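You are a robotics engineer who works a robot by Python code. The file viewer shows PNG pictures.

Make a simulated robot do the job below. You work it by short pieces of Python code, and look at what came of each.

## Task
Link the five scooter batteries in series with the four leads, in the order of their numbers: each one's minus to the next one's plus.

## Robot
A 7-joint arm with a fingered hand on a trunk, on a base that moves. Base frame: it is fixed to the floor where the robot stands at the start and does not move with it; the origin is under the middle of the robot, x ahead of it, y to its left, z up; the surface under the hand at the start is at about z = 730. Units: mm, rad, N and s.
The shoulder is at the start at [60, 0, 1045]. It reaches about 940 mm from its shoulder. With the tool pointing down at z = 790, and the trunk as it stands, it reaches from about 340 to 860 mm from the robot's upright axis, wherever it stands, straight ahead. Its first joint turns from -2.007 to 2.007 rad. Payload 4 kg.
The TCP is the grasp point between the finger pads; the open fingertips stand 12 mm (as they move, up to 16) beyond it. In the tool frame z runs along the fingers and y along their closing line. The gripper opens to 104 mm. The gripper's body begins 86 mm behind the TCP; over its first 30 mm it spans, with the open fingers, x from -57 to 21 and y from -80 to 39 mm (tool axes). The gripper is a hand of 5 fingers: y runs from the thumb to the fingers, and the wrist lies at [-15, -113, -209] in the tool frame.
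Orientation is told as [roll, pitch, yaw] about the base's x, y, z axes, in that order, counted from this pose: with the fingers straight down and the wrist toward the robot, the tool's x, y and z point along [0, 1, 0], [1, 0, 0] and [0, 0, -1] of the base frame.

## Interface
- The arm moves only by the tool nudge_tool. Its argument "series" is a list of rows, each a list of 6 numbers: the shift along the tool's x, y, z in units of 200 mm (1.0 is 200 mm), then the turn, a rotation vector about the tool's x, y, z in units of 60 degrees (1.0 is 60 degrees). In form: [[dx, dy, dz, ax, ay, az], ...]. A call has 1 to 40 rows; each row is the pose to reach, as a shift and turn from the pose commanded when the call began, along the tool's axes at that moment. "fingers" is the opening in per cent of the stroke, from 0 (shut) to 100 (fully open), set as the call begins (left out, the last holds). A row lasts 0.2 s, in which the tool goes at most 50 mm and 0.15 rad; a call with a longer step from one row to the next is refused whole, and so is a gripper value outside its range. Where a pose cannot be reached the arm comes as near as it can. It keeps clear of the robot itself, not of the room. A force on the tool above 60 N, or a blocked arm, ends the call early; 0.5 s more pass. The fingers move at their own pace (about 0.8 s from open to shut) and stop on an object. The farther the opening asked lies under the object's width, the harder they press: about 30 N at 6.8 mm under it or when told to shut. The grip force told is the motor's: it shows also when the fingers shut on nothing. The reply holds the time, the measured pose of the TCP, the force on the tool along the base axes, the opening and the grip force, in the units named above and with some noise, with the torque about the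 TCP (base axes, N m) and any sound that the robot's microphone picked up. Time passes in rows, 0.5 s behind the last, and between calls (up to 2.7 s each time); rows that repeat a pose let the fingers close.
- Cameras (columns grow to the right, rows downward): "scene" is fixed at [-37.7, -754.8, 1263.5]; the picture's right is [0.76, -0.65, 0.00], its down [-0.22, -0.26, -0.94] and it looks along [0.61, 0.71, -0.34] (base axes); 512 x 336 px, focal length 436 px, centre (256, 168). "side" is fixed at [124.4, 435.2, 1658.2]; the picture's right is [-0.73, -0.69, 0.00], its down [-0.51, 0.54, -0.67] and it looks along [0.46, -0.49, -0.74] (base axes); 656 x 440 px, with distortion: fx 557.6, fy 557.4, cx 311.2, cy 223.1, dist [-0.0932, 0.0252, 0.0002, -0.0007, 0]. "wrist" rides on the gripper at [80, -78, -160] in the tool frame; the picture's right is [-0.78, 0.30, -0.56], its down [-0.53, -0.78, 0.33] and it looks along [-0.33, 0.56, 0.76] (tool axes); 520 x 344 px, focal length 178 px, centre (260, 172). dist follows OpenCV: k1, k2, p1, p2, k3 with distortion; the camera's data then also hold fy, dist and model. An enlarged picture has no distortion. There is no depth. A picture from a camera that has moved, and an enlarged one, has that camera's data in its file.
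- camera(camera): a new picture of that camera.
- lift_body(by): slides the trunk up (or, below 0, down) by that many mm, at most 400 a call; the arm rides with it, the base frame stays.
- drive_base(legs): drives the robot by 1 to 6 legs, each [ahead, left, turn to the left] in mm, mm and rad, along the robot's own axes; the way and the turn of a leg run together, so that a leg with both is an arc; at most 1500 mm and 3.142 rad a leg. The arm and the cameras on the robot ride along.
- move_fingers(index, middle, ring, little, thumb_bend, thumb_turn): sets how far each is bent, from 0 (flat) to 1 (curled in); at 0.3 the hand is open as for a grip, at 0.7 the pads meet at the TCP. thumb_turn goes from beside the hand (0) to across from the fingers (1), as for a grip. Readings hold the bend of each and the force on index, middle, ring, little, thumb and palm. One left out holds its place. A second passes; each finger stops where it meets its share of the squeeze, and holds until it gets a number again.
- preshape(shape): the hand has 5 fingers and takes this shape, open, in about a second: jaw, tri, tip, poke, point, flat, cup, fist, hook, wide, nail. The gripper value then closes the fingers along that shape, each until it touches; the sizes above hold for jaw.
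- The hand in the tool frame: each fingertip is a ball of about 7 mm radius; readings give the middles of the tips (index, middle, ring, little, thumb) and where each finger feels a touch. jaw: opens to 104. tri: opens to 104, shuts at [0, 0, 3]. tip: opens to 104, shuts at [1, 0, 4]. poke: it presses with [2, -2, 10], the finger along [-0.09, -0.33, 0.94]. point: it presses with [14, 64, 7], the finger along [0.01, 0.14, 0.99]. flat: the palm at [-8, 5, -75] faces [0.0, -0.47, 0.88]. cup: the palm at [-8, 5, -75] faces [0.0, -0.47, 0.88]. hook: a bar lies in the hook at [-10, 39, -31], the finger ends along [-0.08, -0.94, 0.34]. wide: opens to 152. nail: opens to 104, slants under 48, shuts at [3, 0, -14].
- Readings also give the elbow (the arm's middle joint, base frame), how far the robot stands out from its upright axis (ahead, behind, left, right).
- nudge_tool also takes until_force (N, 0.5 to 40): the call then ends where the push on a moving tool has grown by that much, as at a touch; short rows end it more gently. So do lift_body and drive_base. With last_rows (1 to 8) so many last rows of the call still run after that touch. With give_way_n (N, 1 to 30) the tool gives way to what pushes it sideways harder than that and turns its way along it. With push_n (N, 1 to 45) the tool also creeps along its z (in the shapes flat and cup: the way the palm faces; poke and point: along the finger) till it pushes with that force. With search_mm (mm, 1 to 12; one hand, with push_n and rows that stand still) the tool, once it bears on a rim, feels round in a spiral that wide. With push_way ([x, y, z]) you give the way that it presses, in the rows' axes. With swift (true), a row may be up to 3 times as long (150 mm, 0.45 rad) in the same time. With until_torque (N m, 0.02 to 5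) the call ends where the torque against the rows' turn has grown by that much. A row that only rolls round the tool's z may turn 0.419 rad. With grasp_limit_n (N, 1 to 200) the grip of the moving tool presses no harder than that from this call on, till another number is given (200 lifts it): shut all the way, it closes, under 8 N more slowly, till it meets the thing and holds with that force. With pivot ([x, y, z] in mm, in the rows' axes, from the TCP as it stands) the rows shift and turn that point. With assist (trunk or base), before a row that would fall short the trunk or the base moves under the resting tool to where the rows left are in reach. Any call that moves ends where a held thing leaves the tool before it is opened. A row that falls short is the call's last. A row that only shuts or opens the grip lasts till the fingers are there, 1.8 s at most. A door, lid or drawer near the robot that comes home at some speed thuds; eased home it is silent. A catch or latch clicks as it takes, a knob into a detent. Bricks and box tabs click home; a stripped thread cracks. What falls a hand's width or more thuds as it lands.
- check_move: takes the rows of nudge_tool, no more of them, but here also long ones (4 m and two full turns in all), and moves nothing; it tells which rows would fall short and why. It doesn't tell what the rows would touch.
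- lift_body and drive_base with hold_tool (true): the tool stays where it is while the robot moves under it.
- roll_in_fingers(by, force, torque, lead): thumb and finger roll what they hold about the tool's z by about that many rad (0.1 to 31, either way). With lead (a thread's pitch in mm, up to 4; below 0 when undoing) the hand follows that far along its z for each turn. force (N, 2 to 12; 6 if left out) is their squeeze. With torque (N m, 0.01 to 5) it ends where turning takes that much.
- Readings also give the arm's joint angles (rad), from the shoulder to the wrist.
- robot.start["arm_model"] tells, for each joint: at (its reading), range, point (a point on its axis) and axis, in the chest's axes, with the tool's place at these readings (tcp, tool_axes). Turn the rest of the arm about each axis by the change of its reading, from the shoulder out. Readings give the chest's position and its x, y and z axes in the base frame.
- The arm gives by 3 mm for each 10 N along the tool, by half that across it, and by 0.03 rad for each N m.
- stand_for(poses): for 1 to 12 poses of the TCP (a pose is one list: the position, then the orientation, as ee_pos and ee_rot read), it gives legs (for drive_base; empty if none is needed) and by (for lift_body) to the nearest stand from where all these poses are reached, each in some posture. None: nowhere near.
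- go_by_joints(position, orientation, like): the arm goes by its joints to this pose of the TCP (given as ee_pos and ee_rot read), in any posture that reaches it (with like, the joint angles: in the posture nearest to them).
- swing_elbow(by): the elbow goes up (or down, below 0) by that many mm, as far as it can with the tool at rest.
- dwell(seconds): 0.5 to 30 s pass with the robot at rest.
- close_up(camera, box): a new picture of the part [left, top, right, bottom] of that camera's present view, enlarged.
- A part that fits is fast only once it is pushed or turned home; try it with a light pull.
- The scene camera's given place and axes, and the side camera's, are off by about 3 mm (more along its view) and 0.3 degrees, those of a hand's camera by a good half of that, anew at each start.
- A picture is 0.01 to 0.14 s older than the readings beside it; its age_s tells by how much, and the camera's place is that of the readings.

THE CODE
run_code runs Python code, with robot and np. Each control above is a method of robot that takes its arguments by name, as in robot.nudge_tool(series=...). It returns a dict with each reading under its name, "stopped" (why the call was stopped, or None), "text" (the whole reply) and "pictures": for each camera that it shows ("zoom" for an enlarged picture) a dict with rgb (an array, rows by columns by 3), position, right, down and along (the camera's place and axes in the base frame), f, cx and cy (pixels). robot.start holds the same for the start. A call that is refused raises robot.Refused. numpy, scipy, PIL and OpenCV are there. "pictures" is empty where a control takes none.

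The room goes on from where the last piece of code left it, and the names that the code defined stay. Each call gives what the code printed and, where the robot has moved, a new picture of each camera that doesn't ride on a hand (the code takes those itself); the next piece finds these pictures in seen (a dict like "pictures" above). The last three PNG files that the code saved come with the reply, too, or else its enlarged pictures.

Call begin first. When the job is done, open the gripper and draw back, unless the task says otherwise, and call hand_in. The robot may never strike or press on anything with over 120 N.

Request:
begin()

```text
The code runs in /workdir/runs/start0.
clock: 0.0
ee_pos: [510.4, -48.3, 1139.8]
ee_rot: [-0.001, 0.001, -0.001]
contact_force: [-0.2, 0.2, 0.2]
torque: [0.0, 0.03, 0.01]
finger_gap: 103.8
finger_force: 0.0
shape: jaw
bend: [0.3, 0.3, 0.3, 0.3, 0.3, 0.97]
finger forces: [0.0, 0.0, 0.1, 0.0, 0.0, 0.1]
fingertips: [[5.8, 58.0, 4.0], [-10.9, 58.7, 3.2], [-28.3, 59.5, 0.1], [-43.2, 56.8, -18.6], [-0.3, -59.2, 2.3]]
joint angles: [0.386, -0.012, 0.195, 1.714, 0.161, 0.81, -0.264]
elbow: [57.2, 0.5, 1397.0]
trunk travel left (down, up): [-625.0, 365.0]
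robot x, y, heading: [-0.9, 3.2, -0.001]
stands out: [587.0, 276.0, 276.0, 276.0]
chest position: [0.9, 0.5, 1044.2]
chest axes: [[1.0, 0.0, -0.0008], [0.0, 1.0, -0.0005], [0.0008, 0.0005, 1.0]]
at 0 s; pictures: scene, side
```

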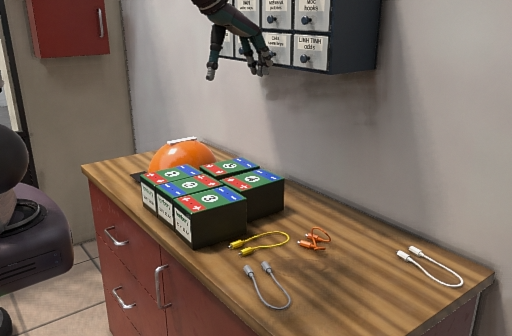

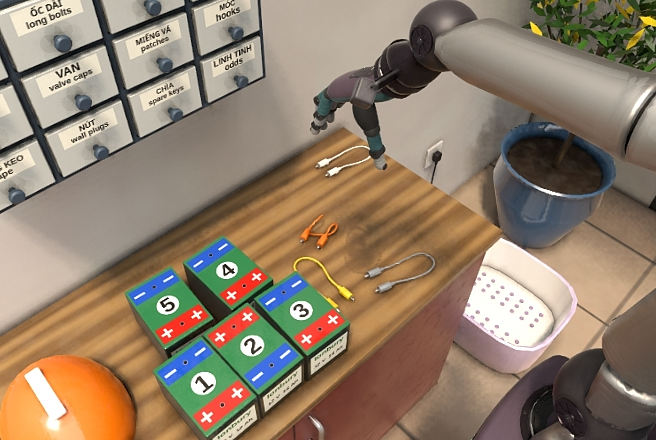

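```python
import json, os
print(robot.start.keys())
print(robot.start['arm_model'])
print({k:(v if k!='rgb' else v.shape) for k,v in robot.start['pictures']['side'].items()})
r=robot.camera(camera='wrist')
print(r['text'])
from PIL import Image
Image.fromarray(r['pictures']['wrist']['rgb']).save('w.png')
z=robot.close_up(camera='side',box=[110,220,370,440])
print({k:(v if k!='rgb' else v.shape) for k,v in z['pictures']['zoom'].items()})
Image.fromarray(z['pictures']['zoom']['rgb']).save('z1.png')
z2=robot.close_up(camera='side',box=[280,200,450,320])
Image.fromarray(z2['pictures']['zoom']['rgb']).save('z2.png')
```

```text
dict_keys(['stopped', 'text', 'clock', 'ee_pos', 'ee_rot', 'contact_force', 'torque', 'finger_gap', 'finger_force', 'shape', 'bend', 'finger forces', 'fingertips', 'joint angles', 'elbow', 'trunk travel left (down, up)', 'robot x, y, heading', 'stands out', 'chest position', 'chest axes', 'pictures', 'arm_model'])
{'at': [0.38572, -0.01292, 0.19478, 1.71374, 0.16057, 0.80983, -0.26337], 'range': [[-1.95477, 1.95477], [-0.31416, 2.70526], [-2.56563, 2.56563], [0.03491, 2.6529], [-2.86234, 2.86234], [-2.00713, 2.00713], [-3.00197, 3.00197]], 'point': [[59.2, -0.5, -99.8], [59.2, -0.5, 0.2], [57.8, -0.1, 105.2], [54.7, 1.0, 350.1], [163.7, -20.1, 335.7], [395.4, -65.0, 304.9], [437.6, -65.0, 249.0]], 'axis': [[0.0008, 0.0005, -1.0], [0.3763, 0.9265, 0.0008], [-0.0128, 0.0044, 0.9999], [0.1899, 0.9818, -0.0019], [0.9735, -0.1886, -0.1293], [0.2078, 0.9655, 0.1568], [0.6024, 0.0, -0.7982]], 'slides': [False, False, False, False, False, False, False], 'tcp': [509.0, -50.0, 95.7], 'tool_axes': [[0.0, 1.0, 0.0], [1.0, 0.0, 0.0007], [0.0007, 0.0, -1.0]]}
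{'position': array([ 124.4,  435.2, 1658.2]), 'right': array([-0.7264, -0.6873,  0.    ]), 'down': array([-0.5092,  0.5382, -0.6716]), 'along': array([ 0.4616, -0.4879, -0.7409]), 'f': 557.6, 'cx': 311.2, 'cy': 223.1, 'fy': 557.4, 'dist': array([-0.0932,  0.0252,  0.0002, -0.0007,  0.    ]), 'model': 'radial', 'age_s': 0.085, 'rgb': (440, 656, 3)}
taken
{'position': array([ 124.4,  435.2, 1658.2]), 'right': array([-0.7264, -0.6873,  0.    ]), 'down': array([-0.5092,  0.5382, -0.6716]), 'along': array([ 0.4616, -0.4879, -0.7409]), 'f': 1097.0, 'cx': 471.9, 'cy': 6.0, 'age_s': 0.085, 'rgb': (444, 656, 3)}
at 0 s; pictures: w.png, z1.png, z2.png
```

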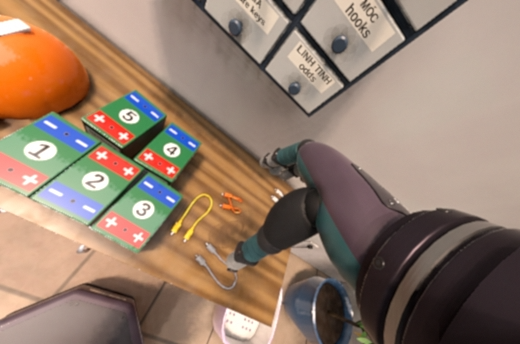

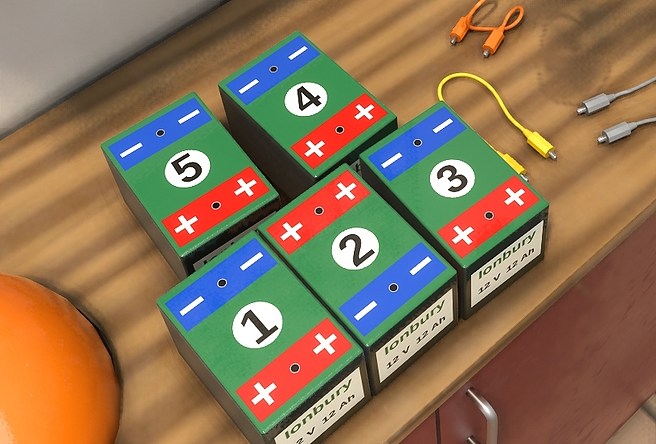

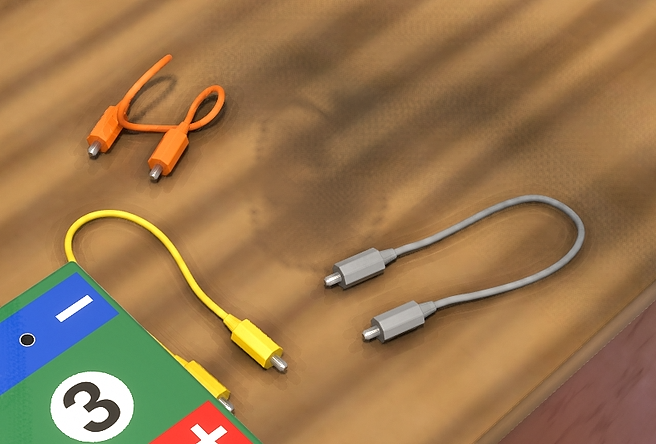

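```python
import cv2, pickle
from scipy.spatial.transform import Rotation as Rot
def save(p,name):
    Image.fromarray(p['rgb']).save(name)
def zoom(cam,box,name=None):
    z=robot.close_up(camera=cam,box=[int(b) for b in box])['pictures']['zoom']
    if name: save(z,name)
    return z
def ray(p,u,v):
    fx=p['f'];fy=p.get('fy',fx)
    x=(u-p['cx'])/fx;y=(v-p['cy'])/fy
    if 'dist' in p and p['dist'] is not None:
        K=np.array([[fx,0,p['cx']],[0,fy,p['cy']],[0,0,1.]])
        x,y=cv2.undistortPoints(np.array([[[u,v]]],float),K,np.array(p['dist'],float))[0,0]
    d=np.array(p['right'])*x+np.array(p['down'])*y+np.array(p['along'])
    return np.array(p['position'],float),d/np.linalg.norm(d)
def onz(p,u,v,z):
    o,d=ray(p,u,v);return o+d*(z-o[2])/d[2]
def tri(obs):
    A=np.zeros((3,3));b=np.zeros(3);rs=[]
    for p,u,v in obs:
        o,d=ray(p,u,v);M=np.eye(3)-np.outer(d,d);A+=M;b+=M@o;rs.append((o,M))
    X=np.linalg.solve(A,b)
    return X,[round(float(np.linalg.norm(M@(X-o))),2) for o,M in rs]
def proj(p,X):
    d=np.array(X,float)-np.array(p['position'])
    x=d@p['right']/(d@p['along']);y=d@p['down']/(d@p['along'])
    if 'dist' in p and p['dist'] is not None:
        k1,k2,p1,p2,k3=p['dist'];r2=x*x+y*y;s=1+k1*r2+k2*r2*r2+k3*r2**3
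        x,y=x*s+2*p1*x*y+p2*(r2+2*x*x),y*s+p1*(r2+2*y*y)+2*p2*x*y
    return np.array([p['cx']+p['f']*x,p['cy']+p.get('fy',p['f'])*y])
np.set_printoptions(precision=2,suppress=True,linewidth=160)
S1=z['pictures']['zoom'];S2=z2['pictures']['zoom'];W0=r['pictures']['wrist']
C1=zoom('scene',[130,140,300,252],'a.png')
C2=zoom('scene',[215,215,355,315],'b.png')
C3=zoom('scene',[385,230,475,295],'c.png')
print(C1['rgb'].shape,C2['rgb'].shape)
```

```text
(336, 512, 3) (336, 512, 3)
at 0 s; pictures: a.png, b.png, c.png
```

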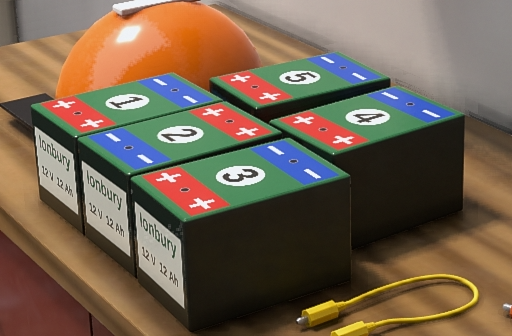

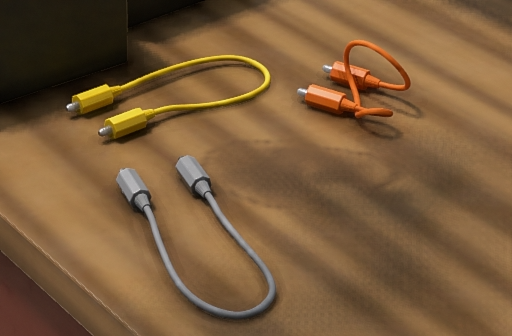

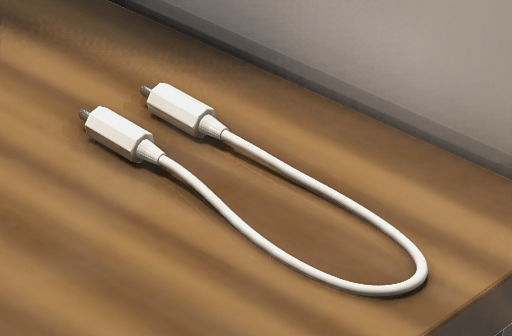

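```python
s={'1-':((221,283),(174,90)),'1+':((295,368),(77,112)),'2+':((319,211),(237,121)),'2-':((393,287),(129,147)),'3-':((417,143),(293,161)),'3+':((489,215),(185,189)),'4-':((274,69),(413,104)),'4+':((339,130),(322,129)),'5-':((160,133),(343,66)),'5+':((216,205),(253,87))}
SK={}
for k,(a,b) in s.items():
    X,e=tri([(S1,*a),(C1,*b)]);SK[k]=X;print(k,X,e)
for a,b in [('1-','2+'),('2-','3+'),('3-','4+'),('4-','5+')]: print(a,b,np.linalg.norm(SK[a]-SK[b]))
for n,a,b in [('y1 tip',(284,369),(101,133)),('y1 back',(239,328),(146,117)),('o1 tip',(154,179),(299,92)),('o2 tip',(92,155),(324,68)),('g1 tip',(326,282),(181,158)),('g2 tip',(365,336),(121,170)),('g1 back',(384,260),(202,186)),('g2 back',(422,314),(141,199))]:
    print(n,*tri([(S2,*a),(C2,*b)]))
S3=zoom('side',[300,130,400,197],'a.png')
S4=zoom('side',[285,205,365,259],'b.png')
S5=zoom('side',[350,240,445,303],'c.png')
```

```text
1- [577.21 258.5  833.2 ] [0.47, 0.47]
1+ [477.07 264.08 834.13] [1.0, 1.0]
2+ [574.76 155.21 831.02] [3.55, 3.55]
2- [471.67 163.25 833.26] [0.77, 0.77]
3- [559.56  48.44 833.12] [0.6, 0.6]
3+ [460.53  58.87 833.48] [0.78, 0.78]
4- [722.85  81.65 832.85] [1.62, 1.62]
4+ [621.66  87.86 833.52] [0.43, 0.43]
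5- [738.79 203.01 834.7 ] [1.35, 1.35]
5+ [639.1  215.49 833.73] [0.08, 0.08]
1- 2+ 103.34671021333433
2- 3+ 104.97461255000185
3- 4+ 73.5516310529725
4- 5+ 157.88921102534005
y1 tip [494.19 -76.65 742.17] [1.09, 1.09]
y1 back [530.08 -80.59 742.04] [1.59, 1.59]
o1 tip [ 634.89 -125.46  742.33] [0.97, 0.97]
o2 tip [ 673.41 -113.51  742.8 ] [0.92, 0.92]
g1 tip [ 514.04 -136.06  743.16] [0.61, 0.61]
g2 tip [ 474.96 -122.1   743.71] [0.5, 0.5]
g1 back [ 500.66 -170.19  743.94] [1.37, 1.37]
g2 back [ 462.51 -155.66  743.59] [1.45, 1.45]
at 0 s; pictures: a.png, b.png, c.png
```

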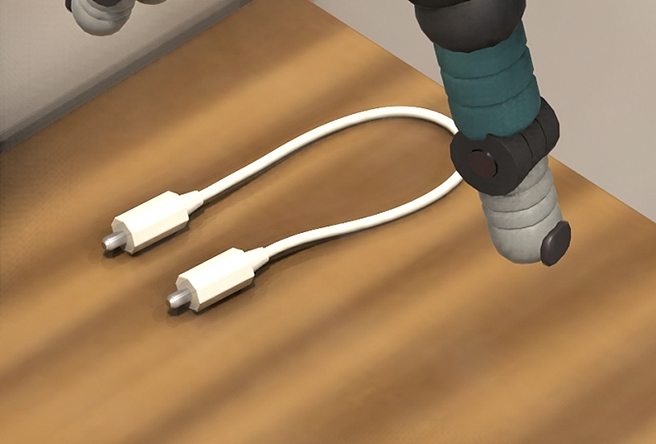

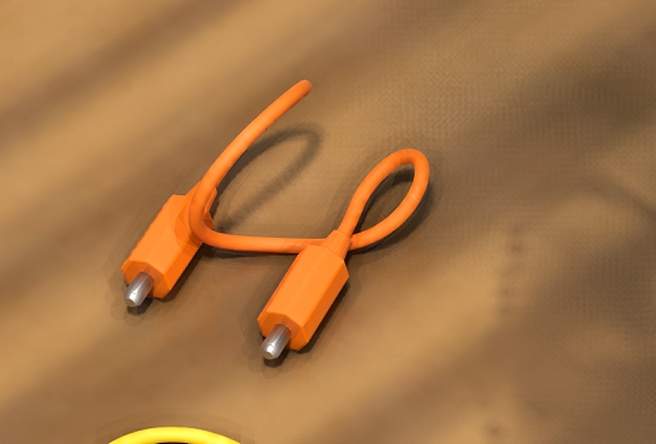

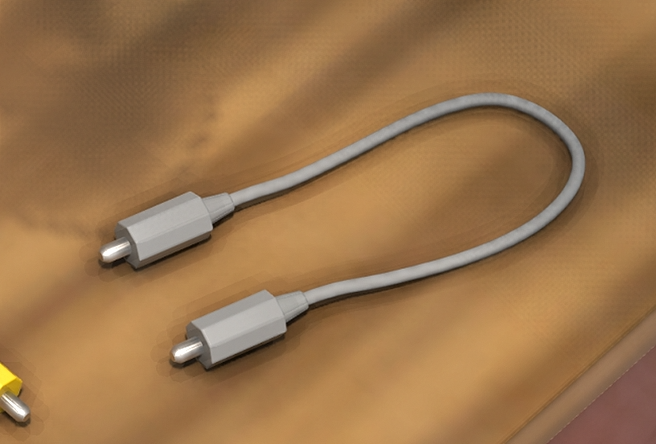

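```python
def plen(p,pts,z):
    P=np.array([onz(p,u,v,z) for u,v in pts]);return np.linalg.norm(np.diff(P,axis=0),axis=1).sum(),P
print('gray',plen(S5,[(235,200),(280,185),(330,161),(380,136),(430,112),(470,101),(500,100),(535,112),(565,135),(578,163),(570,192),(545,220),(505,243),(450,264),(400,277),(350,287),(308,297)],738)[0])
print('yellow',plen(C2,[(121,89),(145,77),(175,66),(205,60),(235,57),(258,63),(268,76),(262,89),(240,98),(210,104),(180,107),(155,111)],738)[0])
print('white',plen(C3,[(226,135),(270,160),(320,187),(370,215),(405,243),(422,266),(415,283),(385,291),(340,285),(290,262),(245,230),(205,192),(163,160)],738)[0])
print('white tips',tri([(S3,105,245),(C3,143,90)]),tri([(S3,170,302),(C3,82,113)]))
print('white backs',tri([(S3,203,196),(C3,226,135)]),tri([(S3,268,253),(C3,163,160)]))
for a,b in [((100,258),(235,200)),((172,356),(308,297))]:
    print(onz(S5,*a,743),onz(S5,*b,743))
side0=robot.start['pictures']['side'];scene0=robot.start['pictures']['scene']
print('cab corner',tri([(side0,265,77),(scene0,331,74)]))
print('table corner',tri([(side0,345,128),(scene0,495,273)]))
print('table front',onz(side0,503,232,735),onz(scene0,82,165,735),onz(scene0,245,335,735))
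r=robot.preshape(shape='tip');print(r['text'])
zoom('side',[290,20,470,180],'a.png');zoom('scene',[170,0,310,92],'b.png')
save(robot.camera(camera='wrist')['pictures']['wrist'],'w.png')
```

```text
gray 235.9712051365296
yellow 242.89143028850162
white 254.76267483879857
white tips (array([ 813.22, -310.22,  743.18]), [0.05, 0.05]) (array([ 774.38, -303.67,  743.47]), [0.03, 0.03])
white backs (array([ 804.58, -355.22,  744.03]), [0.05, 0.05]) (array([ 765.64, -348.16,  744.01]), [0.09, 0.09])
[ 513.42 -134.57  743.  ] [ 497.74 -179.3   743.  ]
[ 475.45 -121.67  743.  ] [ 459.63 -165.78  743.  ]
cab corner (array([ 745.12, -106.15, 1126.16]), [0.66, 0.66])
table corner (array([ 869.24, -482.5 ,  735.21]), [0.7, 0.7])
table front [ 370.73 -447.1   735.  ] [456.81 784.93 735.  ] [ 346.38 -279.88  735.  ]
clock: 0.9
ee_pos: [510.0, -48.2, 1139.8]
ee_rot: [-0.001, 0.001, -0.001]
contact_force: [0.9, -0.4, 0.1]
torque: [0.01, 0.0, 0.0]
finger_gap: 103.1
finger_force: 0.0
shape: tip
bend: [0.31, 0.9, 0.92, 0.92, 0.3, 0.97]
finger forces: [0.0, 0.0, 0.0, 0.0, 0.0, 0.1]
fingertips: [[0.5, 57.9, 3.5], [-9.3, -3.8, -42.2], [-24.7, -7.7, -50.8], [-37.4, -8.7, -55.7], [-0.3, -59.2, 2.3]]
joint angles: [0.386, -0.014, 0.195, 1.714, 0.159, 0.81, -0.262]
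elbow: [57.2, 0.5, 1397.0]
trunk travel left (down, up): [-625.0, 365.0]
robot x, y, heading: [-0.9, 3.2, -0.001]
stands out: [577.0, 276.0, 276.0, 276.0]
chest position: [0.9, 0.5, 1044.2]
chest axes: [[1.0, 0.0, -0.0008], [0.0, 1.0, -0.0005], [0.0008, 0.0005, 1.0]]
at 1 s; pictures: scene, side, a.png, b.png, w.png
```

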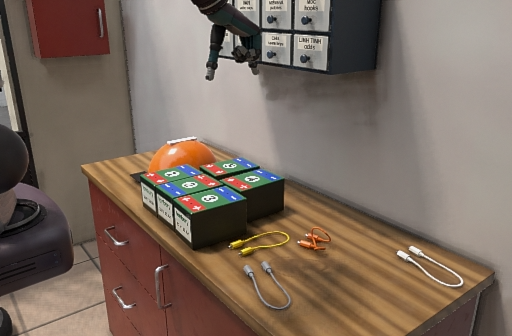

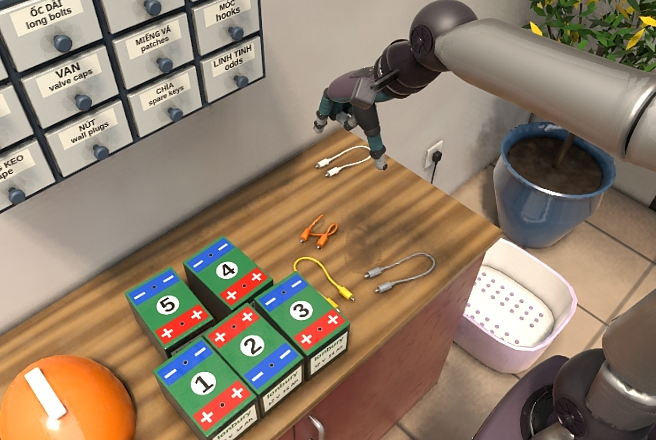

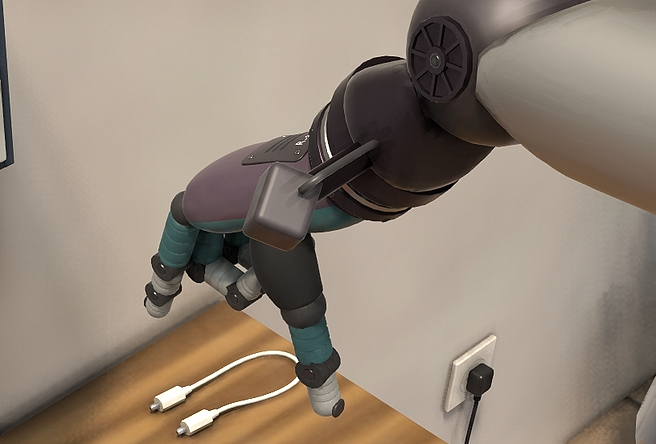

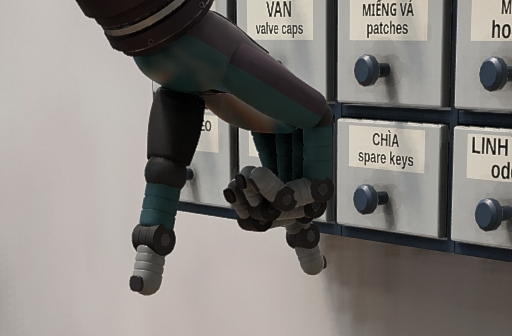

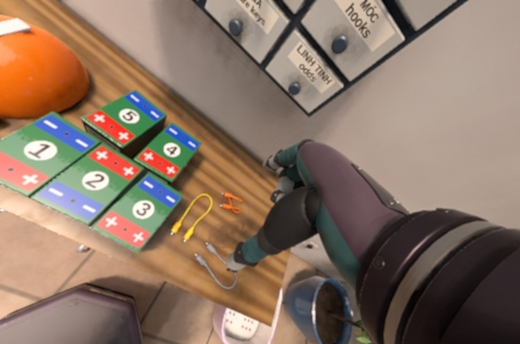

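```python
import time
R0=np.array([[0,1,0],[1,0,0],[0,0,-1.]]).T
def rpy2R(r): return Rot.from_euler('xyz',r).as_matrix()@R0
def R2rpy(R): return Rot.from_matrix(R@R0.T).as_euler('xyz')
AM=robot.start['arm_model']
q0=np.array(AM['at']);PT=np.array(AM['point']);AX=np.array(AM['axis']);AX/=np.linalg.norm(AX,axis=1)[:,None];RNG=np.array(AM['range'])
TA=np.array(AM['tool_axes']).T;TC=np.array(AM['tcp'])
def rod(a,t):
    K=np.array([[0,-a[2],a[1]],[a[2],0,-a[0]],[-a[1],a[0],0]]);return np.eye(3)+np.sin(t)*K+(1-np.cos(t))*K@K
def fk(q,chest=(0,0,1044.2),head=0):
    R=rod([0,0,1],head);t=np.array(chest,float);ps=[];ax=[]
    for i in range(7):
        ps.append(R@PT[i]+t);ax.append(R@AX[i])
        Ri=rod(AX[i],q[i]-q0[i]);t=t+R@(PT[i]-Ri@PT[i]);R=R@Ri
    return R@TC+t,R@TA,np.array(ps),np.array(ax)
def ik(p,R,qi,chest=(0,0,1044.2),head=0,it=100):
    q=np.array(qi,float)
    for k in range(it):
        P,Q,ps,ax=fk(q,chest,head)
        e=np.r_[(p-P)/300,Rot.from_matrix(R@Q.T).as_rotvec()]
        if np.linalg.norm(e)<1e-4: break
        J=np.vstack([np.cross(ax,P-ps).T/300,ax.T])
        dq=J.T@np.linalg.solve(J@J.T+0.002*np.eye(6),e)
        dq*=min(1,0.3/np.abs(dq).max())
        q=np.clip(q+dq,RNG[:,0]+0.03,RNG[:,1]-0.03)
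    return q,np.linalg.norm(e)
last=r
def upd(r,show=True):
    global last
    last=r
    if show: print('t',r['clock'],'pos',r['ee_pos'],'rot',r['ee_rot'],'F',r['contact_force'],'gap',r['finger_gap'],'gf',r['finger_force'],'stop',r['stopped'])
    return r
def cur(): return np.array(last['ee_pos'],float),rpy2R(last['ee_rot'])
def rows_for(way,step=25,astep=0.09,start=None):
    p0,Ra=start if start is not None else cur()
    rows=[];pp,Rp=p0,Ra
    for p,R in way:
        p=np.array(p,float);R=Rp if R is None else R
        rv=Rot.from_matrix(Rp.T@R).as_rotvec()
        n=max(1,int(np.ceil(max(np.linalg.norm(p-pp)/step,np.linalg.norm(rv)/astep))))
        for i in range(1,n+1):
            pi=pp+(p-pp)*i/n;Ri=Rp@Rot.from_rotvec(rv*i/n).as_matrix()
            rows.append([float(v) for v in np.r_[Ra.T@(pi-p0)/200,Rot.from_matrix(Ra.T@Ri).as_rotvec()/(np.pi/3)]])
        pp,Rp=p,R
    return rows
def go(way,step=25,astep=0.09,hold=0,show=True,**kw):
    rows=rows_for(way,step,astep);rows+= [rows[-1]]*hold
    assert len(rows)<=40,len(rows)
    return upd(robot.nudge_tool(series=rows,**kw),show)
def chk(way,step=25,astep=0.09):
    r=robot.check_move(series=rows_for(way,step,astep));print(r['text']);return r
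def grip(pc,n=3,show=True,**kw): return upd(robot.nudge_tool(series=[[0]*6]*n,fingers=float(pc),**kw),show)
def wrist(name=None):
    p=robot.camera(camera='wrist')['pictures']['wrist']
    if name: save(p,name)
    return p
r=grip(15.4);print(r['text']);print(r['pictures'].keys())
print(fk(last['joint angles'],last['chest position'])[0])
A=zoom('side',[290,50,440,170],'a.png');B=zoom('scene',[175,0,295,90],'b.png');Wz=zoom('wrist',[170,110,400,290],'w.png')
print('helmet top',tri([(side0,47,393),(scene0,182,141)]))
```

```text
t 4.1 pos [510.0, -48.4, 1140.4] rot [-0.001, 0.001, -0.001] F [0.0, 0.6, -0.6] gap 16.3 gf 0.1 stop None
clock: 4.1
ee_pos: [510.0, -48.4, 1140.4]
ee_rot: [-0.001, 0.001, -0.001]
contact_force: [0.0, 0.6, -0.6]
mean force: [0.14, -0.05, 0.02]
torque: [-0.05, 0.01, 0.02]
finger_gap: 16.3
finger_force: 0.1
shape: tip
bend: [0.64, 0.93, 0.95, 0.96, 0.64, 1.0]
finger forces: [0.0, 0.1, 0.0, 0.1, 0.1, 0.0]
fingertips: [[0.0, 14.0, 4.5], [-9.2, -4.6, -47.7], [-25.4, -7.6, -55.4], [-35.9, -8.2, -62.3], [0.4, -16.1, 3.4]]
joint angles: [0.386, -0.014, 0.194, 1.714, 0.162, 0.812, -0.265]
elbow: [56.3, 1.9, 1396.8]
joints allow a turn about the tool's z of: [2.269, -2.094]
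trunk travel left (down, up): [-625.0, 365.0]
robot x, y, heading: [-0.9, 3.2, -0.001]
stands out: [552.0, 276.0, 276.0, 276.0]
chest position: [0.9, 0.5, 1044.2]
chest axes: [[1.0, 0.0, -0.0008], [0.0, 1.0, -0.0005], [0.0008, 0.0005, 1.0]]
dict_keys([])
[ 509.28  -49.58 1140.06]
helmet top (array([676.9 , 448.05, 857.84]), [0.69, 0.69])
at 4 s; pictures: scene, side, a.png, b.png, w.png
```

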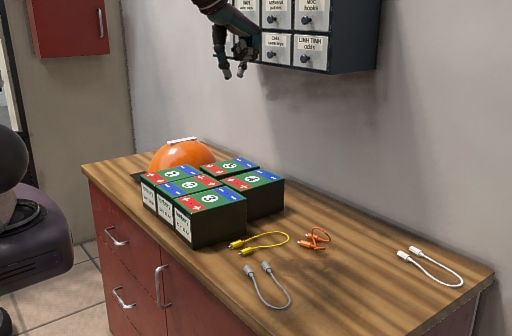

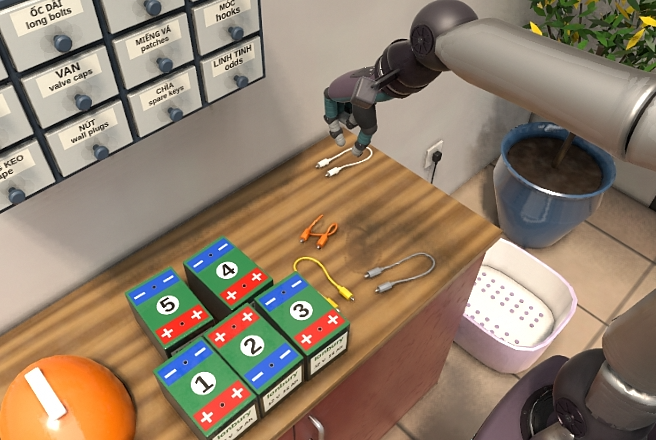

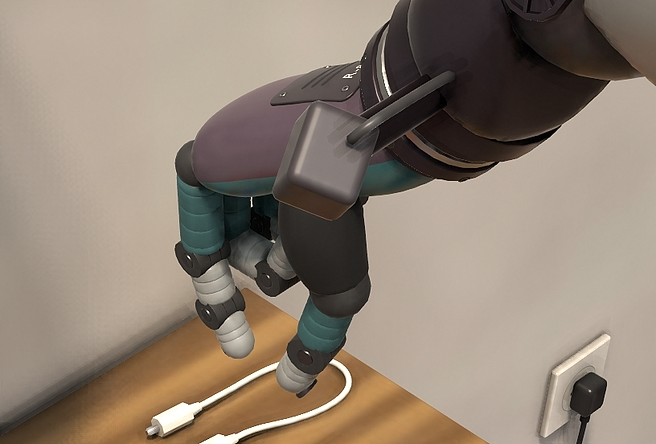

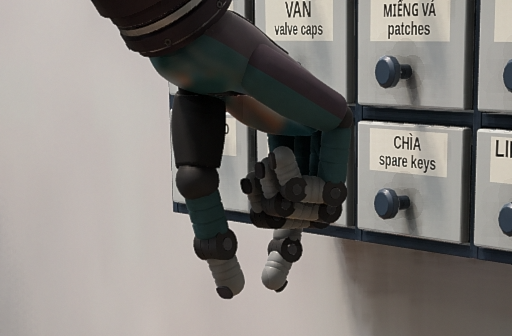

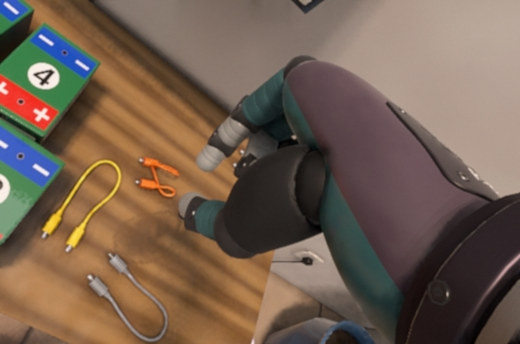

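```python
p,R=cur()
for i in (0,4):
    X=p+R@np.array(last['fingertips'][i]);print(X,proj(A,X),proj(B,X),proj(Wz,X))
print(tri([(A,236,340),(B,274,277)]),tri([(A,293,377),(B,230,283)]))
go([([520,-150,900],R0)])
print(last['joint angles'],last['elbow'],last['chest position'])
W1=wrist('w.png')
W1a=zoom('wrist',[100,100,300,233],'a.png')
W1b=zoom('wrist',[100,170,300,303],'b.png')
```

```text
[ 524.    -48.42 1135.89] [235.11 353.7 ] [269.51 284.7 ] [209.31 163.83]
[ 493.9   -47.99 1137.02] [292.09 386.11] [225.07 287.73] [193.07 210.12]
(array([ 525.63,  -50.66, 1140.35]), [0.26, 0.26]) (array([ 495.51,  -50.2 , 1139.54]), [0.11, 0.11])
t 7.0 pos [521.4, -151.6, 898.7] rot [-0.001, 0.001, -0.001] F [-0.4, -0.1, -0.1] gap 16.3 gf 0.0 stop None
[0.738, 0.445, 0.347, 1.958, 0.628, 0.215, -1.047] [171.6, -102.5, 1360.9] [1.3, -0.0, 1044.2]
at 7 s; pictures: scene, side, w.png, a.png, b.png
```

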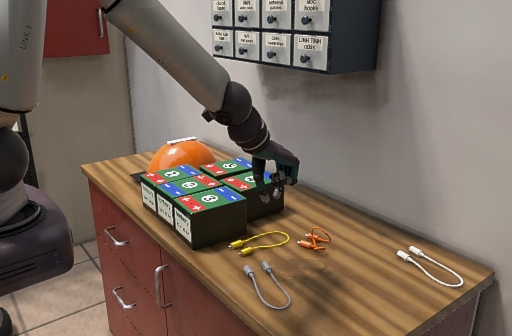

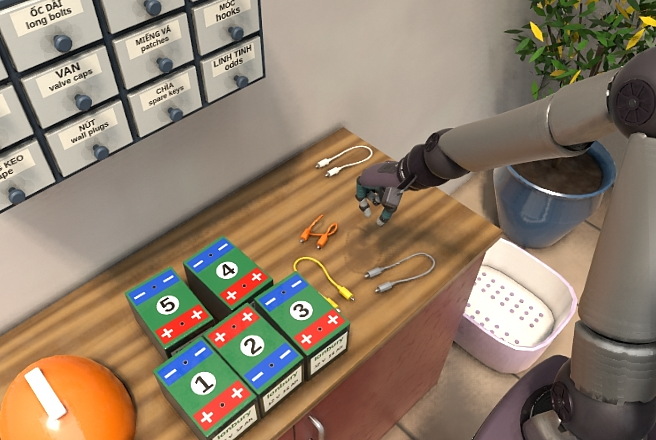

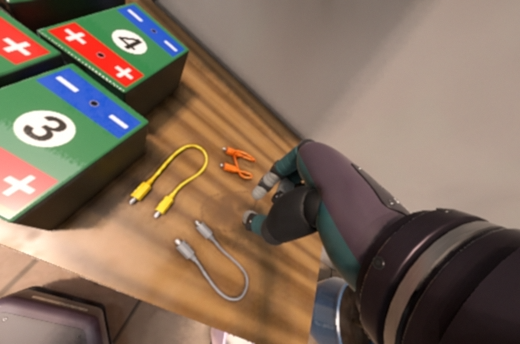

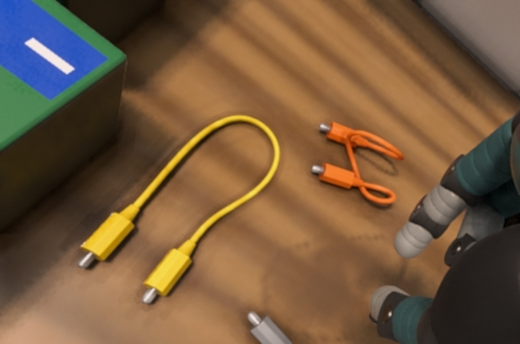

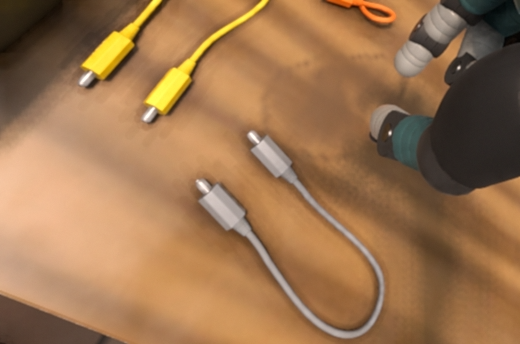

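```python
def ori(yaw,tilt,lean=0):
    return rod([0,0,1],np.radians(yaw))@R0@rod([1,0,0],np.radians(lean))@rod([0,1,0],np.radians(tilt))
HS=[((3,22,-15),10),((5,32,-38),11),((8,30,-60),11),((8,30,-80),13),((0,-22,-20),11),((0,-36,-50),14),((0,-38,-85),17),
((-11,32,-42),11),((-10,5,-33),10),((-29,33,-45),11),((-27,5,-40),10),((-47,28,-50),11),((-40,4,-50),10),((-46,28,-88),12),((-47,28,-70),10),
((-40,0,-105),18),((-40,-30,-115),18),((5,0,-105),18),((-15,-50,-128),42),((-15,-80,-165),42),((-15,-113,-209),48),((83,-84,-168),22),((50,-90,-175),12)]
HC=np.array([h[0] for h in HS],float);HR=np.array([h[1] for h in HS],float)
ZT=732.;ZB=830.
def boxd(P,c,h,ang):
    L=(P-np.array(c))@rod([0,0,1],ang);d=np.abs(L)-np.array(h)
    return np.linalg.norm(np.maximum(d,0),axis=-1)+np.minimum(d.max(-1),0)
def obst():
    O={}
    for b in '12345':
        a,c=SK[b+'+'],SK[b+'-'];m=(a+c)/2;d=c-a
        O['bat'+b]=((m[0],m[1],(ZT+ZB)/2),(76,50,(ZB-ZT)/2),np.arctan2(d[1],d[0]))
    an=-0.075
    O['table']=((660,150,ZT/2),(255,660,ZT/2),an)
    O['wall']=((912+100,150,1000),(100,2000,1000),an)
    O['cab']=((745+70+30,-106+400,1120+300),(95,405,300),an)
    O['helmet']=((677,450,ZT+55),(140,125,75),0)
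    return O
PLUGGED=[]
def clear(p,R,q=None,chest=None,head=0,skip=()):
    P=p+HC@R.T;rr=HR
    if q is not None:
        _,_,ps,_=fk(q,chest,head)
        P=np.vstack([P,[ps[3]+(ps[5]-ps[3])*t for t in np.linspace(0,0.9,8)]]);rr=np.r_[HR,np.linspace(65,45,8)]
    out={k:float((boxd(P,*o)-rr).min()) for k,o in obst().items()}
    for k in PLUGGED:
        if k in skip: continue
        out['plug'+k]=float((boxd(P,(SK[k][0],SK[k][1],ZB+25),(8,8,25),0)-rr).min())
    k=min(out,key=out.get);return round(out[k],1),k
def sim(way,q=None):
    p0,Ra=cur();q=np.array(last['joint angles']) if q is None else q;ch=last['chest position'];hd=last['robot x, y, heading'][2]
    worst=(1e9,'');emax=0
    for row in rows_for(way,30,0.12):
        p=p0+Ra@np.array(row[:3])*200;R=Ra@Rot.from_rotvec(np.array(row[3:])*np.pi/3).as_matrix()
        q,e=ik(p,R,q,ch,hd);emax=max(emax,e);worst=min(worst,clear(p,R,q,ch,hd))
    print('sim: clear',worst,'err',round(emax,4),'q',q)
    return worst,emax,q
def find_sock(p,k,rad_mm=9):
    X=SK[k];uv=proj(p,X);d=(X-p['position'])@p['along']
    if d<50: return None
    s=p['f']/d;r=int(rad_mm*s)+2;H,W=p['rgb'].shape[:2]
    for it in range(2):
        u,v=int(round(uv[0])),int(round(uv[1]))
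        if u-r<0 or v-r<0 or u+r>=W or v+r>=H: return None
        im=p['rgb'][v-r:v+r+1,u-r:u+r+1].astype(float).max(-1)
        med=np.median(im);lo=im.min()
        if lo>0.6*med: return None
        m=(im<(med+lo)/2).astype(np.uint8)
        n,lab,st,ce=cv2.connectedComponentsWithStats(m)
        c=[i for i in range(1,n) if st[i,0]>0 and st[i,1]>0 and st[i,0]+st[i,2]<2*r+1 and st[i,1]+st[i,3]<2*r+1 and st[i,4]>4*s*s]
        if not c: return None
        i=max(c,key=lambda i:st[i,4]);uv=ce[i]+[u-r,v-r]
    return uv,st[i,2]/s,st[i,3]/s
OBS=[]
def shoot_socks(cam,keys,tag=None):
    full=robot.camera(camera=cam)['pictures'][cam];H,W=full['rgb'].shape[:2];n=0
    for k in keys:
        if (SK[k]-full['position'])@full['along']<50: continue
        uv=proj(full,SK[k]);w,h=W/10,H/10
        if not(w<uv[0]<W-w and h<uv[1]<H-h): continue
        z=zoom(cam,[uv[0]-w,uv[1]-h,uv[0]+w,uv[1]+h]);f=find_sock(z,k)
        if f is None: continue
        OBS.append(dict(cam=cam,k=k,uv=f[0],p={a:b for a,b in z.items() if a!='rgb'},tag=tag));n+=1
        print(cam,k,onz(z,*f[0],ZB).round(1),round(f[1],1),round(f[2],1))
    return full
shoot_socks('side',SK);shoot_socks('scene',SK);shoot_socks('wrist',SK,0)
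sim([([520,-100,960],R0),([560,80,960],R0)])
```

```text
side 1- [578.2 257.3 830. ] 6.7 6.0
side 2+ [572.  156.2 830. ] 6.6 5.9
side 2- [471.9 162.5 830. ] 6.3 6.3
side 3- [560.8  46.5 830. ] 6.5 5.4
side 3+ [461.2  57.9 830. ] 6.5 5.8
side 4- [723.5  81.8 830. ] 6.5 5.0
side 4+ [623.3  85.9 830. ] 6.6 5.5
side 5- [740.9 202.  830. ] 6.3 5.2
side 5+ [641.4 214.7 830. ] 6.7 6.0
scene 1- [583.3 266.7 830. ] 6.3 1.7
scene 1+ [482.4 272.1 830. ] 6.1 2.2
scene 2+ [576.3 164.6 830. ] 6.4 2.1
scene 2- [475.9 170.4 830. ] 6.1 2.5
scene 3- [564.9  54.5 830. ] 6.0 2.5
scene 3+ [464.9  65.5 830. ] 6.7 2.4
scene 4- [728.9  90.6 830. ] 5.6 2.2
scene 4+ [628.1  94.4 830. ] 6.4 2.1
scene 5- [746.9 211.8 830. ] 6.0 1.8
scene 5+ [646.6 223.7 830. ] 6.4 1.7
wrist 3- [559.5  47.6 830. ] 8.5 5.1
wrist 4+ [620.7  85.9 830. ] 8.4 5.4
sim: clear (135.0, 'bat3') err 0.0001 q [-0.41  0.33 -0.29  1.89 -0.03  0.3   0.19]
at 7 s; pictures: 046_zoom.png, 048_zoom.png, 049_zoom.png
```

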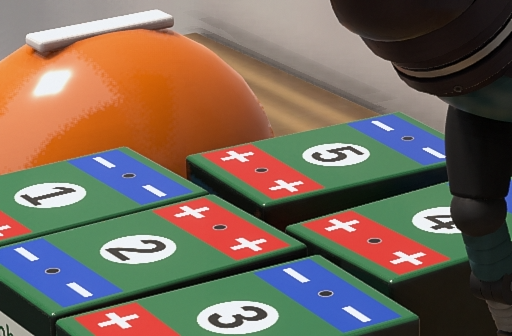

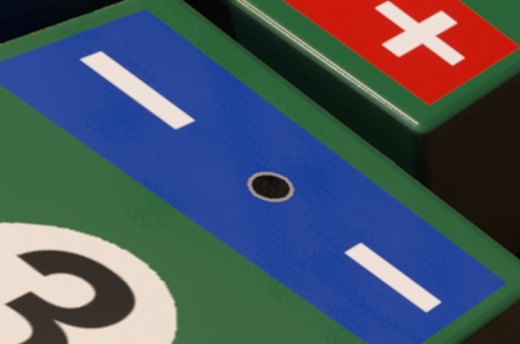

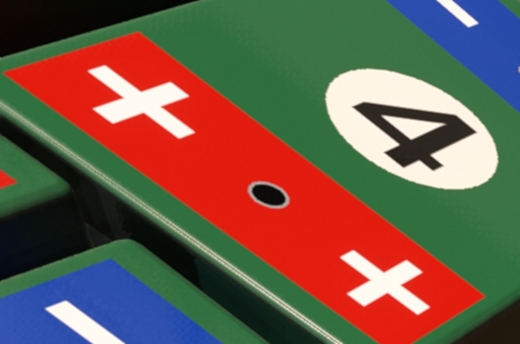

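```python
import io,contextlib
def quiet(f,*a,**k):
    with contextlib.redirect_stdout(io.StringIO()): return f(*a,**k)
POSES={}
def calib_at(way,tag):
    w,e,q=sim(way)
    if w[0]<30 or e>0.005: print('skip');return
    go(way,step=35,astep=0.12,hold=2);print(last['joint angles'],last['chest position'])
    n=len(OBS);POSES[tag]=cur();quiet(shoot_socks,'wrist',SK,tag);print(tag,[o['k'] for o in OBS[n:]])
POSES[0]=cur()
calib_at([([520,-100,950],R0),([580,40,930],R0)],1)
calib_at([([600,150,930],ori(0,30))],2)
calib_at([([560,160,940],ori(45,0))],3)
calib_at([([560,160,950],ori(60,-45))],4)
save(wrist(),'w.png')
```

```text
sim: clear (105.0, 'bat4') err 0.0001 q [-0.25  0.42 -0.23  1.86  0.22  0.23 -0.12]
t 9.2 pos [578.0, 40.2, 930.9] rot [-0.003, 0.003, -0.001] F [0.2, 0.2, -0.2] gap 16.3 gf 0.1 stop None
[-0.241, 0.412, -0.218, 1.868, 0.19, 0.232, -0.101] [1.8, 2.0, 1045.7]
1 ['3-', '3+', '4-', '4+', '5-', '5+']
sim: clear (104.7, 'bat4') err 0.0 q [ 0.4   0.61  0.62  1.82  0.64  0.13 -0.44]
t 10.8 pos [600.3, 150.1, 929.6] rot [0.525, -0.002, 0.002] F [0.2, 0.6, 0.6] gap 16.3 gf 0.1 stop None
[0.412, 0.607, 0.627, 1.817, 0.628, 0.126, -0.421] [2.0, 1.7, 1045.7]
2 ['1-', '2+', '3-', '5-', '5+']
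sim: clear (106.7, 'bat4') err 0.0 q [ 0.3   0.53  0.59  1.76  0.21  0.41 -0.81]
t 12.9 pos [560.1, 161.7, 940.5] rot [0.0, -0.004, 0.781] F [-0.3, 0.6, 0.2] gap 16.3 gf 0.1 stop None
[0.281, 0.511, 0.565, 1.761, 0.258, 0.405, -0.841] [1.9, 1.9, 1045.9]
3 ['1-', '1+', '2+', '2-', '3-', '4+', '5+']
sim: clear (116.8, 'bat2') err 0.0001 q [-0.57  0.36 -0.22  2.08  0.06 -0.26 -0.99]
t 14.9 pos [557.8, 159.6, 951.3] rot [-0.786, -0.001, 1.051] F [0.1, -0.7, 0.7] gap 16.3 gf 0.1 stop None
[-0.538, 0.349, -0.185, 2.086, 0.072, -0.258, -1.007] [1.5, 2.2, 1045.9]
4 ['1-', '1+', '2+', '2-', '4-', '4+', '5-', '5+']
at 15 s; pictures: scene, side, w.png
```

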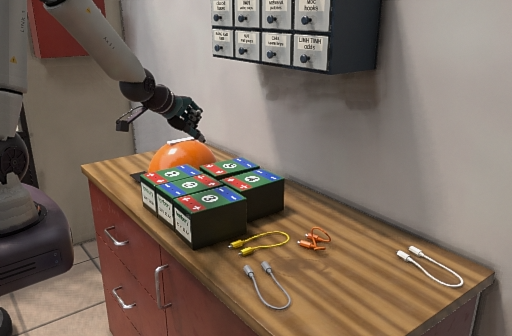

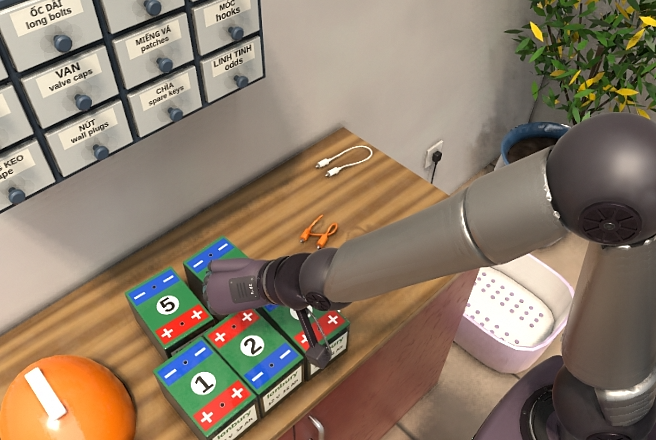

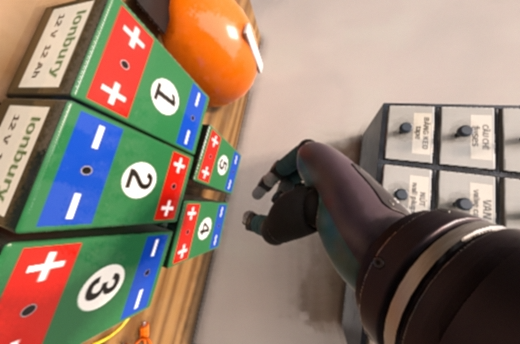

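```python
calib_at([([560,130,950],ori(10,-45))],5)
calib_at([([560,60,930],ori(-40,0))],6)
from scipy.optimize import least_squares
keys=list(SK)
def camR(p): return np.array([p['right'],p['down'],p['along']],float).T
def corr(p,c):
    Rc=camR(p);q=dict(p);Rn=Rc@Rot.from_rotvec(c[3:6]).as_matrix()
    q['position']=np.array(p['position'])+Rc@c[:3];q['right'],q['down'],q['along']=Rn.T;return q
def unpack(x):
    C={'side':x[0:6],'scene':x[6:12],'wrist':x[12:18]}
    return C,{k:np.r_[x[19+2*i:21+2*i],x[18]] for i,k in enumerate(keys)}
def res(x,obs):
    C,S=unpack(x);r=[]
    for o in obs:
        p=corr(o['p'],C[o['cam']]);d=(S[o['k']]-p['position'])@p['along']
        r+=list((proj(p,S[o['k']])-o['uv'])*d/p['f']/(0.5 if o['cam']=='wrist' else 0.25))
    for c,s in (('side',1),('scene',1),('wrist',0.6)):
        r+=list(C[c][:3]/(np.array([3,3,5])*s))+list(C[c][3:]/(0.005*s))
    return np.array(r)
x0=np.r_[np.zeros(18),830,np.concatenate([SK[k][:2] for k in keys])]
sol=least_squares(res,x0,args=(OBS,),loss='soft_l1',x_scale='jac')
CAL,SKn=unpack(sol.x)
for c in CAL: print(c,CAL[c][:3],np.degrees(CAL[c][3:]))
for k in keys: print(k,SKn[k])
rr=res(sol.x,OBS)[:2*len(OBS)].reshape(-1,2)
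for o,e in zip(OBS,rr): 
    if o['cam']=='wrist': print(o['tag'],o['k'],e*0.5,end='; ')
print(np.abs(rr[:19]).max()*.25)
```

```text
sim: clear (118.5, 'bat2') err 0.0 q [-1.49  1.42 -1.63  1.77  1.03  0.68 -0.56]
t 17.3 pos [561.4, 129.5, 949.5] rot [-0.788, 0.001, 0.172] F [1.0, -0.7, -0.6] gap 16.3 gf 0.2 stop None
[-1.487, 1.368, -1.593, 1.77, 0.955, 0.642, -0.52] [0.6, 3.2, 1044.5]
5 ['1-', '2+', '2-', '3-', '3+', '4-', '4+', '5-', '5+']
sim: clear (105.0, 'bat3') err 0.0 q [-1.22  1.27 -1.62  1.81  1.19  0.91  0.13]
t 19.9 pos [561.3, 59.8, 929.6] rot [-0.001, -0.002, -0.692] F [0.6, 0.3, -0.7] gap 16.3 gf 0.1 stop None
[-1.227, 1.281, -1.627, 1.819, 1.206, 0.909, 0.122] [1.2, 2.0, 1045.8]
6 ['2+', '3-', '3+', '4-', '4+', '5-', '5+']
side [0.1  1.21 2.53] [-0.16 -0.06 -0.02]
scene [-0.3   2.08  1.13] [-0.14 -0.08  0.02]
wrist [ 0.68  1.43 -2.58] [ 0.06 -0.05 -0.08]
1- [576.4  259.49 828.3 ]
1+ [476.81 265.23 828.3 ]
2+ [570.15 158.76 828.3 ]
2- [470.49 164.82 828.3 ]
3- [559.01  49.5  828.3 ]
3+ [459.76  60.61 828.3 ]
4- [721.15  84.91 828.3 ]
4+ [621.32  88.75 828.3 ]
5- [738.46 204.64 828.3 ]
5+ [639.4  217.05 828.3 ]
0 3- [ 0.12 -0.33]; 0 4+ [ 0.09 -0.51]; 1 3- [0.95 0.09]; 1 3+ [0.86 0.07]; 1 4- [1.03 0.01]; 1 4+ [ 0.99 -0.02]; 1 5- [ 0.98 -0.13]; 1 5+ [ 1.03 -0.19]; 2 1- [ 0.25 -0.18]; 2 2+ [ 0.53 -0.13]; 2 3- [ 0.75 -0.2 ]; 2 5- [ 0.19 -0.3 ]; 2 5+ [ 0.34 -0.24]; 3 1- [-0.51 -0.49]; 3 1+ [-0.53 -0.37]; 3 2+ [-0.78 -0.25]; 3 2- [-0.9  -0.39]; 3 3- [-1.08 -0.09]; 3 4+ [-0.94 -0.06]; 3 5+ [-0.69 -0.25]; 4 1- [0.19 0.05]; 4 1+ [-0.11  0.15]; 4 2+ [-0.    0.42]; 4 2- [-0.4   0.36]; 4 4- [0.11 0.48]; 4 4+ [-0.    0.66]; 4 5- [0.19 0.18]; 4 5+ [0.15 0.25]; 5 1- [0.27 0.09]; 5 2+ [ 0.04 -0.2 ]; 5 2- [ 0.49 -0.6 ]; 5 3- [-0.13 -0.36]; 5 3+ [ 0.14 -0.71]; 5 4- [-0.25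 -0.26]; 5 4+ [-0.14 -0.21]; 5 5- [-0.26  0.02]; 5 5+ [-0.06  0.04]; 6 2+ [-0.11  0.82]; 6 3- [-0.24  0.78]; 6 3+ [-0.06  0.61]; 6 4- [-0.51  0.94]; 6 4+ [-0.27  0.81]; 6 5- [-0.52  0.94]; 6 5+ [-0.25  0.87]; 0.11921275292217758
at 20 s; pictures: scene, side, 111_zoom.png, 112_zoom.png, 113_zoom.png
```

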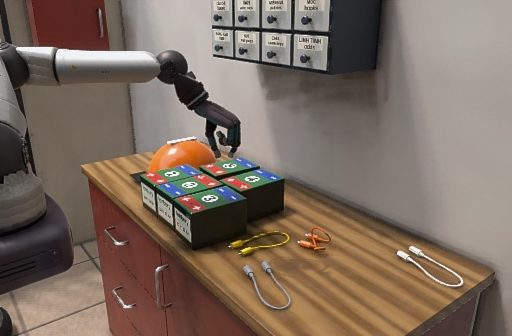

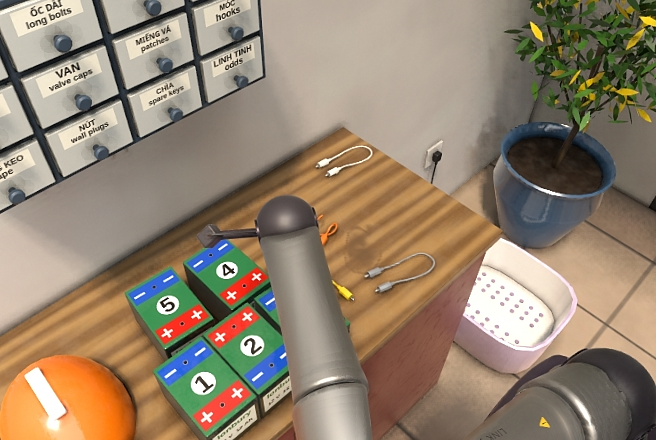

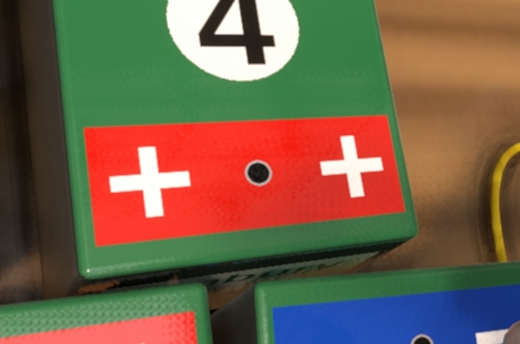

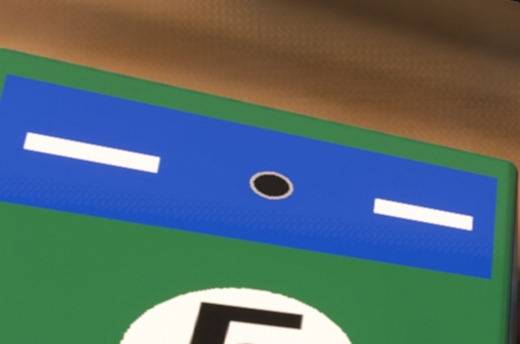

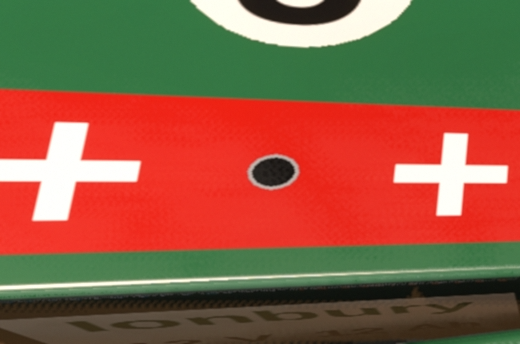

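```python
SK=SKn;ZB=828.3;ZT=730.5
def cz(cam,box,name=None): return corr(zoom(cam,box,name),CAL[cam])
def look(cam,X,half_mm=40,name=None):
    full=corr(robot.camera(camera=cam)['pictures'][cam],CAL[cam]);H,W=full['rgb'].shape[:2]
    uv=proj(full,X);d=(np.array(X)-full['position'])@full['along']
    h=max(half_mm*full['f']/d,H/12);h=min(h,H/2-1);w=h*W/H
    u=np.clip(uv[0],w,W-w);v=np.clip(uv[1],h,H-h)
    return cz(cam,[round(u-w),round(v-h),round(u+w),round(v+h)],name)
r=upd(robot.swing_elbow(by=250));print(r['joint angles'],r['elbow'])
way=[([520,-120,930],ori(-19,20)),([500,-185,820],ori(-19,35))]
w,e,q=sim(way)
if w[0]>25: go(way,hold=2);print(last['joint angles'],last['elbow'])
Wg=look('wrist',[490,-150,738],45,'a.png');Sg=look('side',[490,-150,738],45,'b.png');Cg=look('scene',[490,-150,760],45,'c.png')
```

```text
t 22.4 pos [561.3, 60.1, 929.5] rot [0.0, 0.004, -0.693] F [-0.3, 0.3, -0.3] gap 16.3 gf 0.0 stop None
[-0.768, 0.51, -0.607, 1.815, -0.457, 0.559, 1.321] [181.1, 117.6, 1351.4]
sim: clear (92.5, 'table') err 0.0001 q [ 1.53  1.13  1.    1.92 -0.21  0.14 -0.3 ]
t 26.8 pos [499.1, -185.8, 820.3] rot [0.612, 0.0, -0.332] F [-0.2, 0.2, 0.2] gap 16.3 gf 0.1 stop None
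[1.518, 1.108, 0.977, 1.922, -0.012, 0.138, -0.485] [76.3, -311.8, 1202.8]
at 27 s; pictures: scene, side, a.png, b.png, c.png
```

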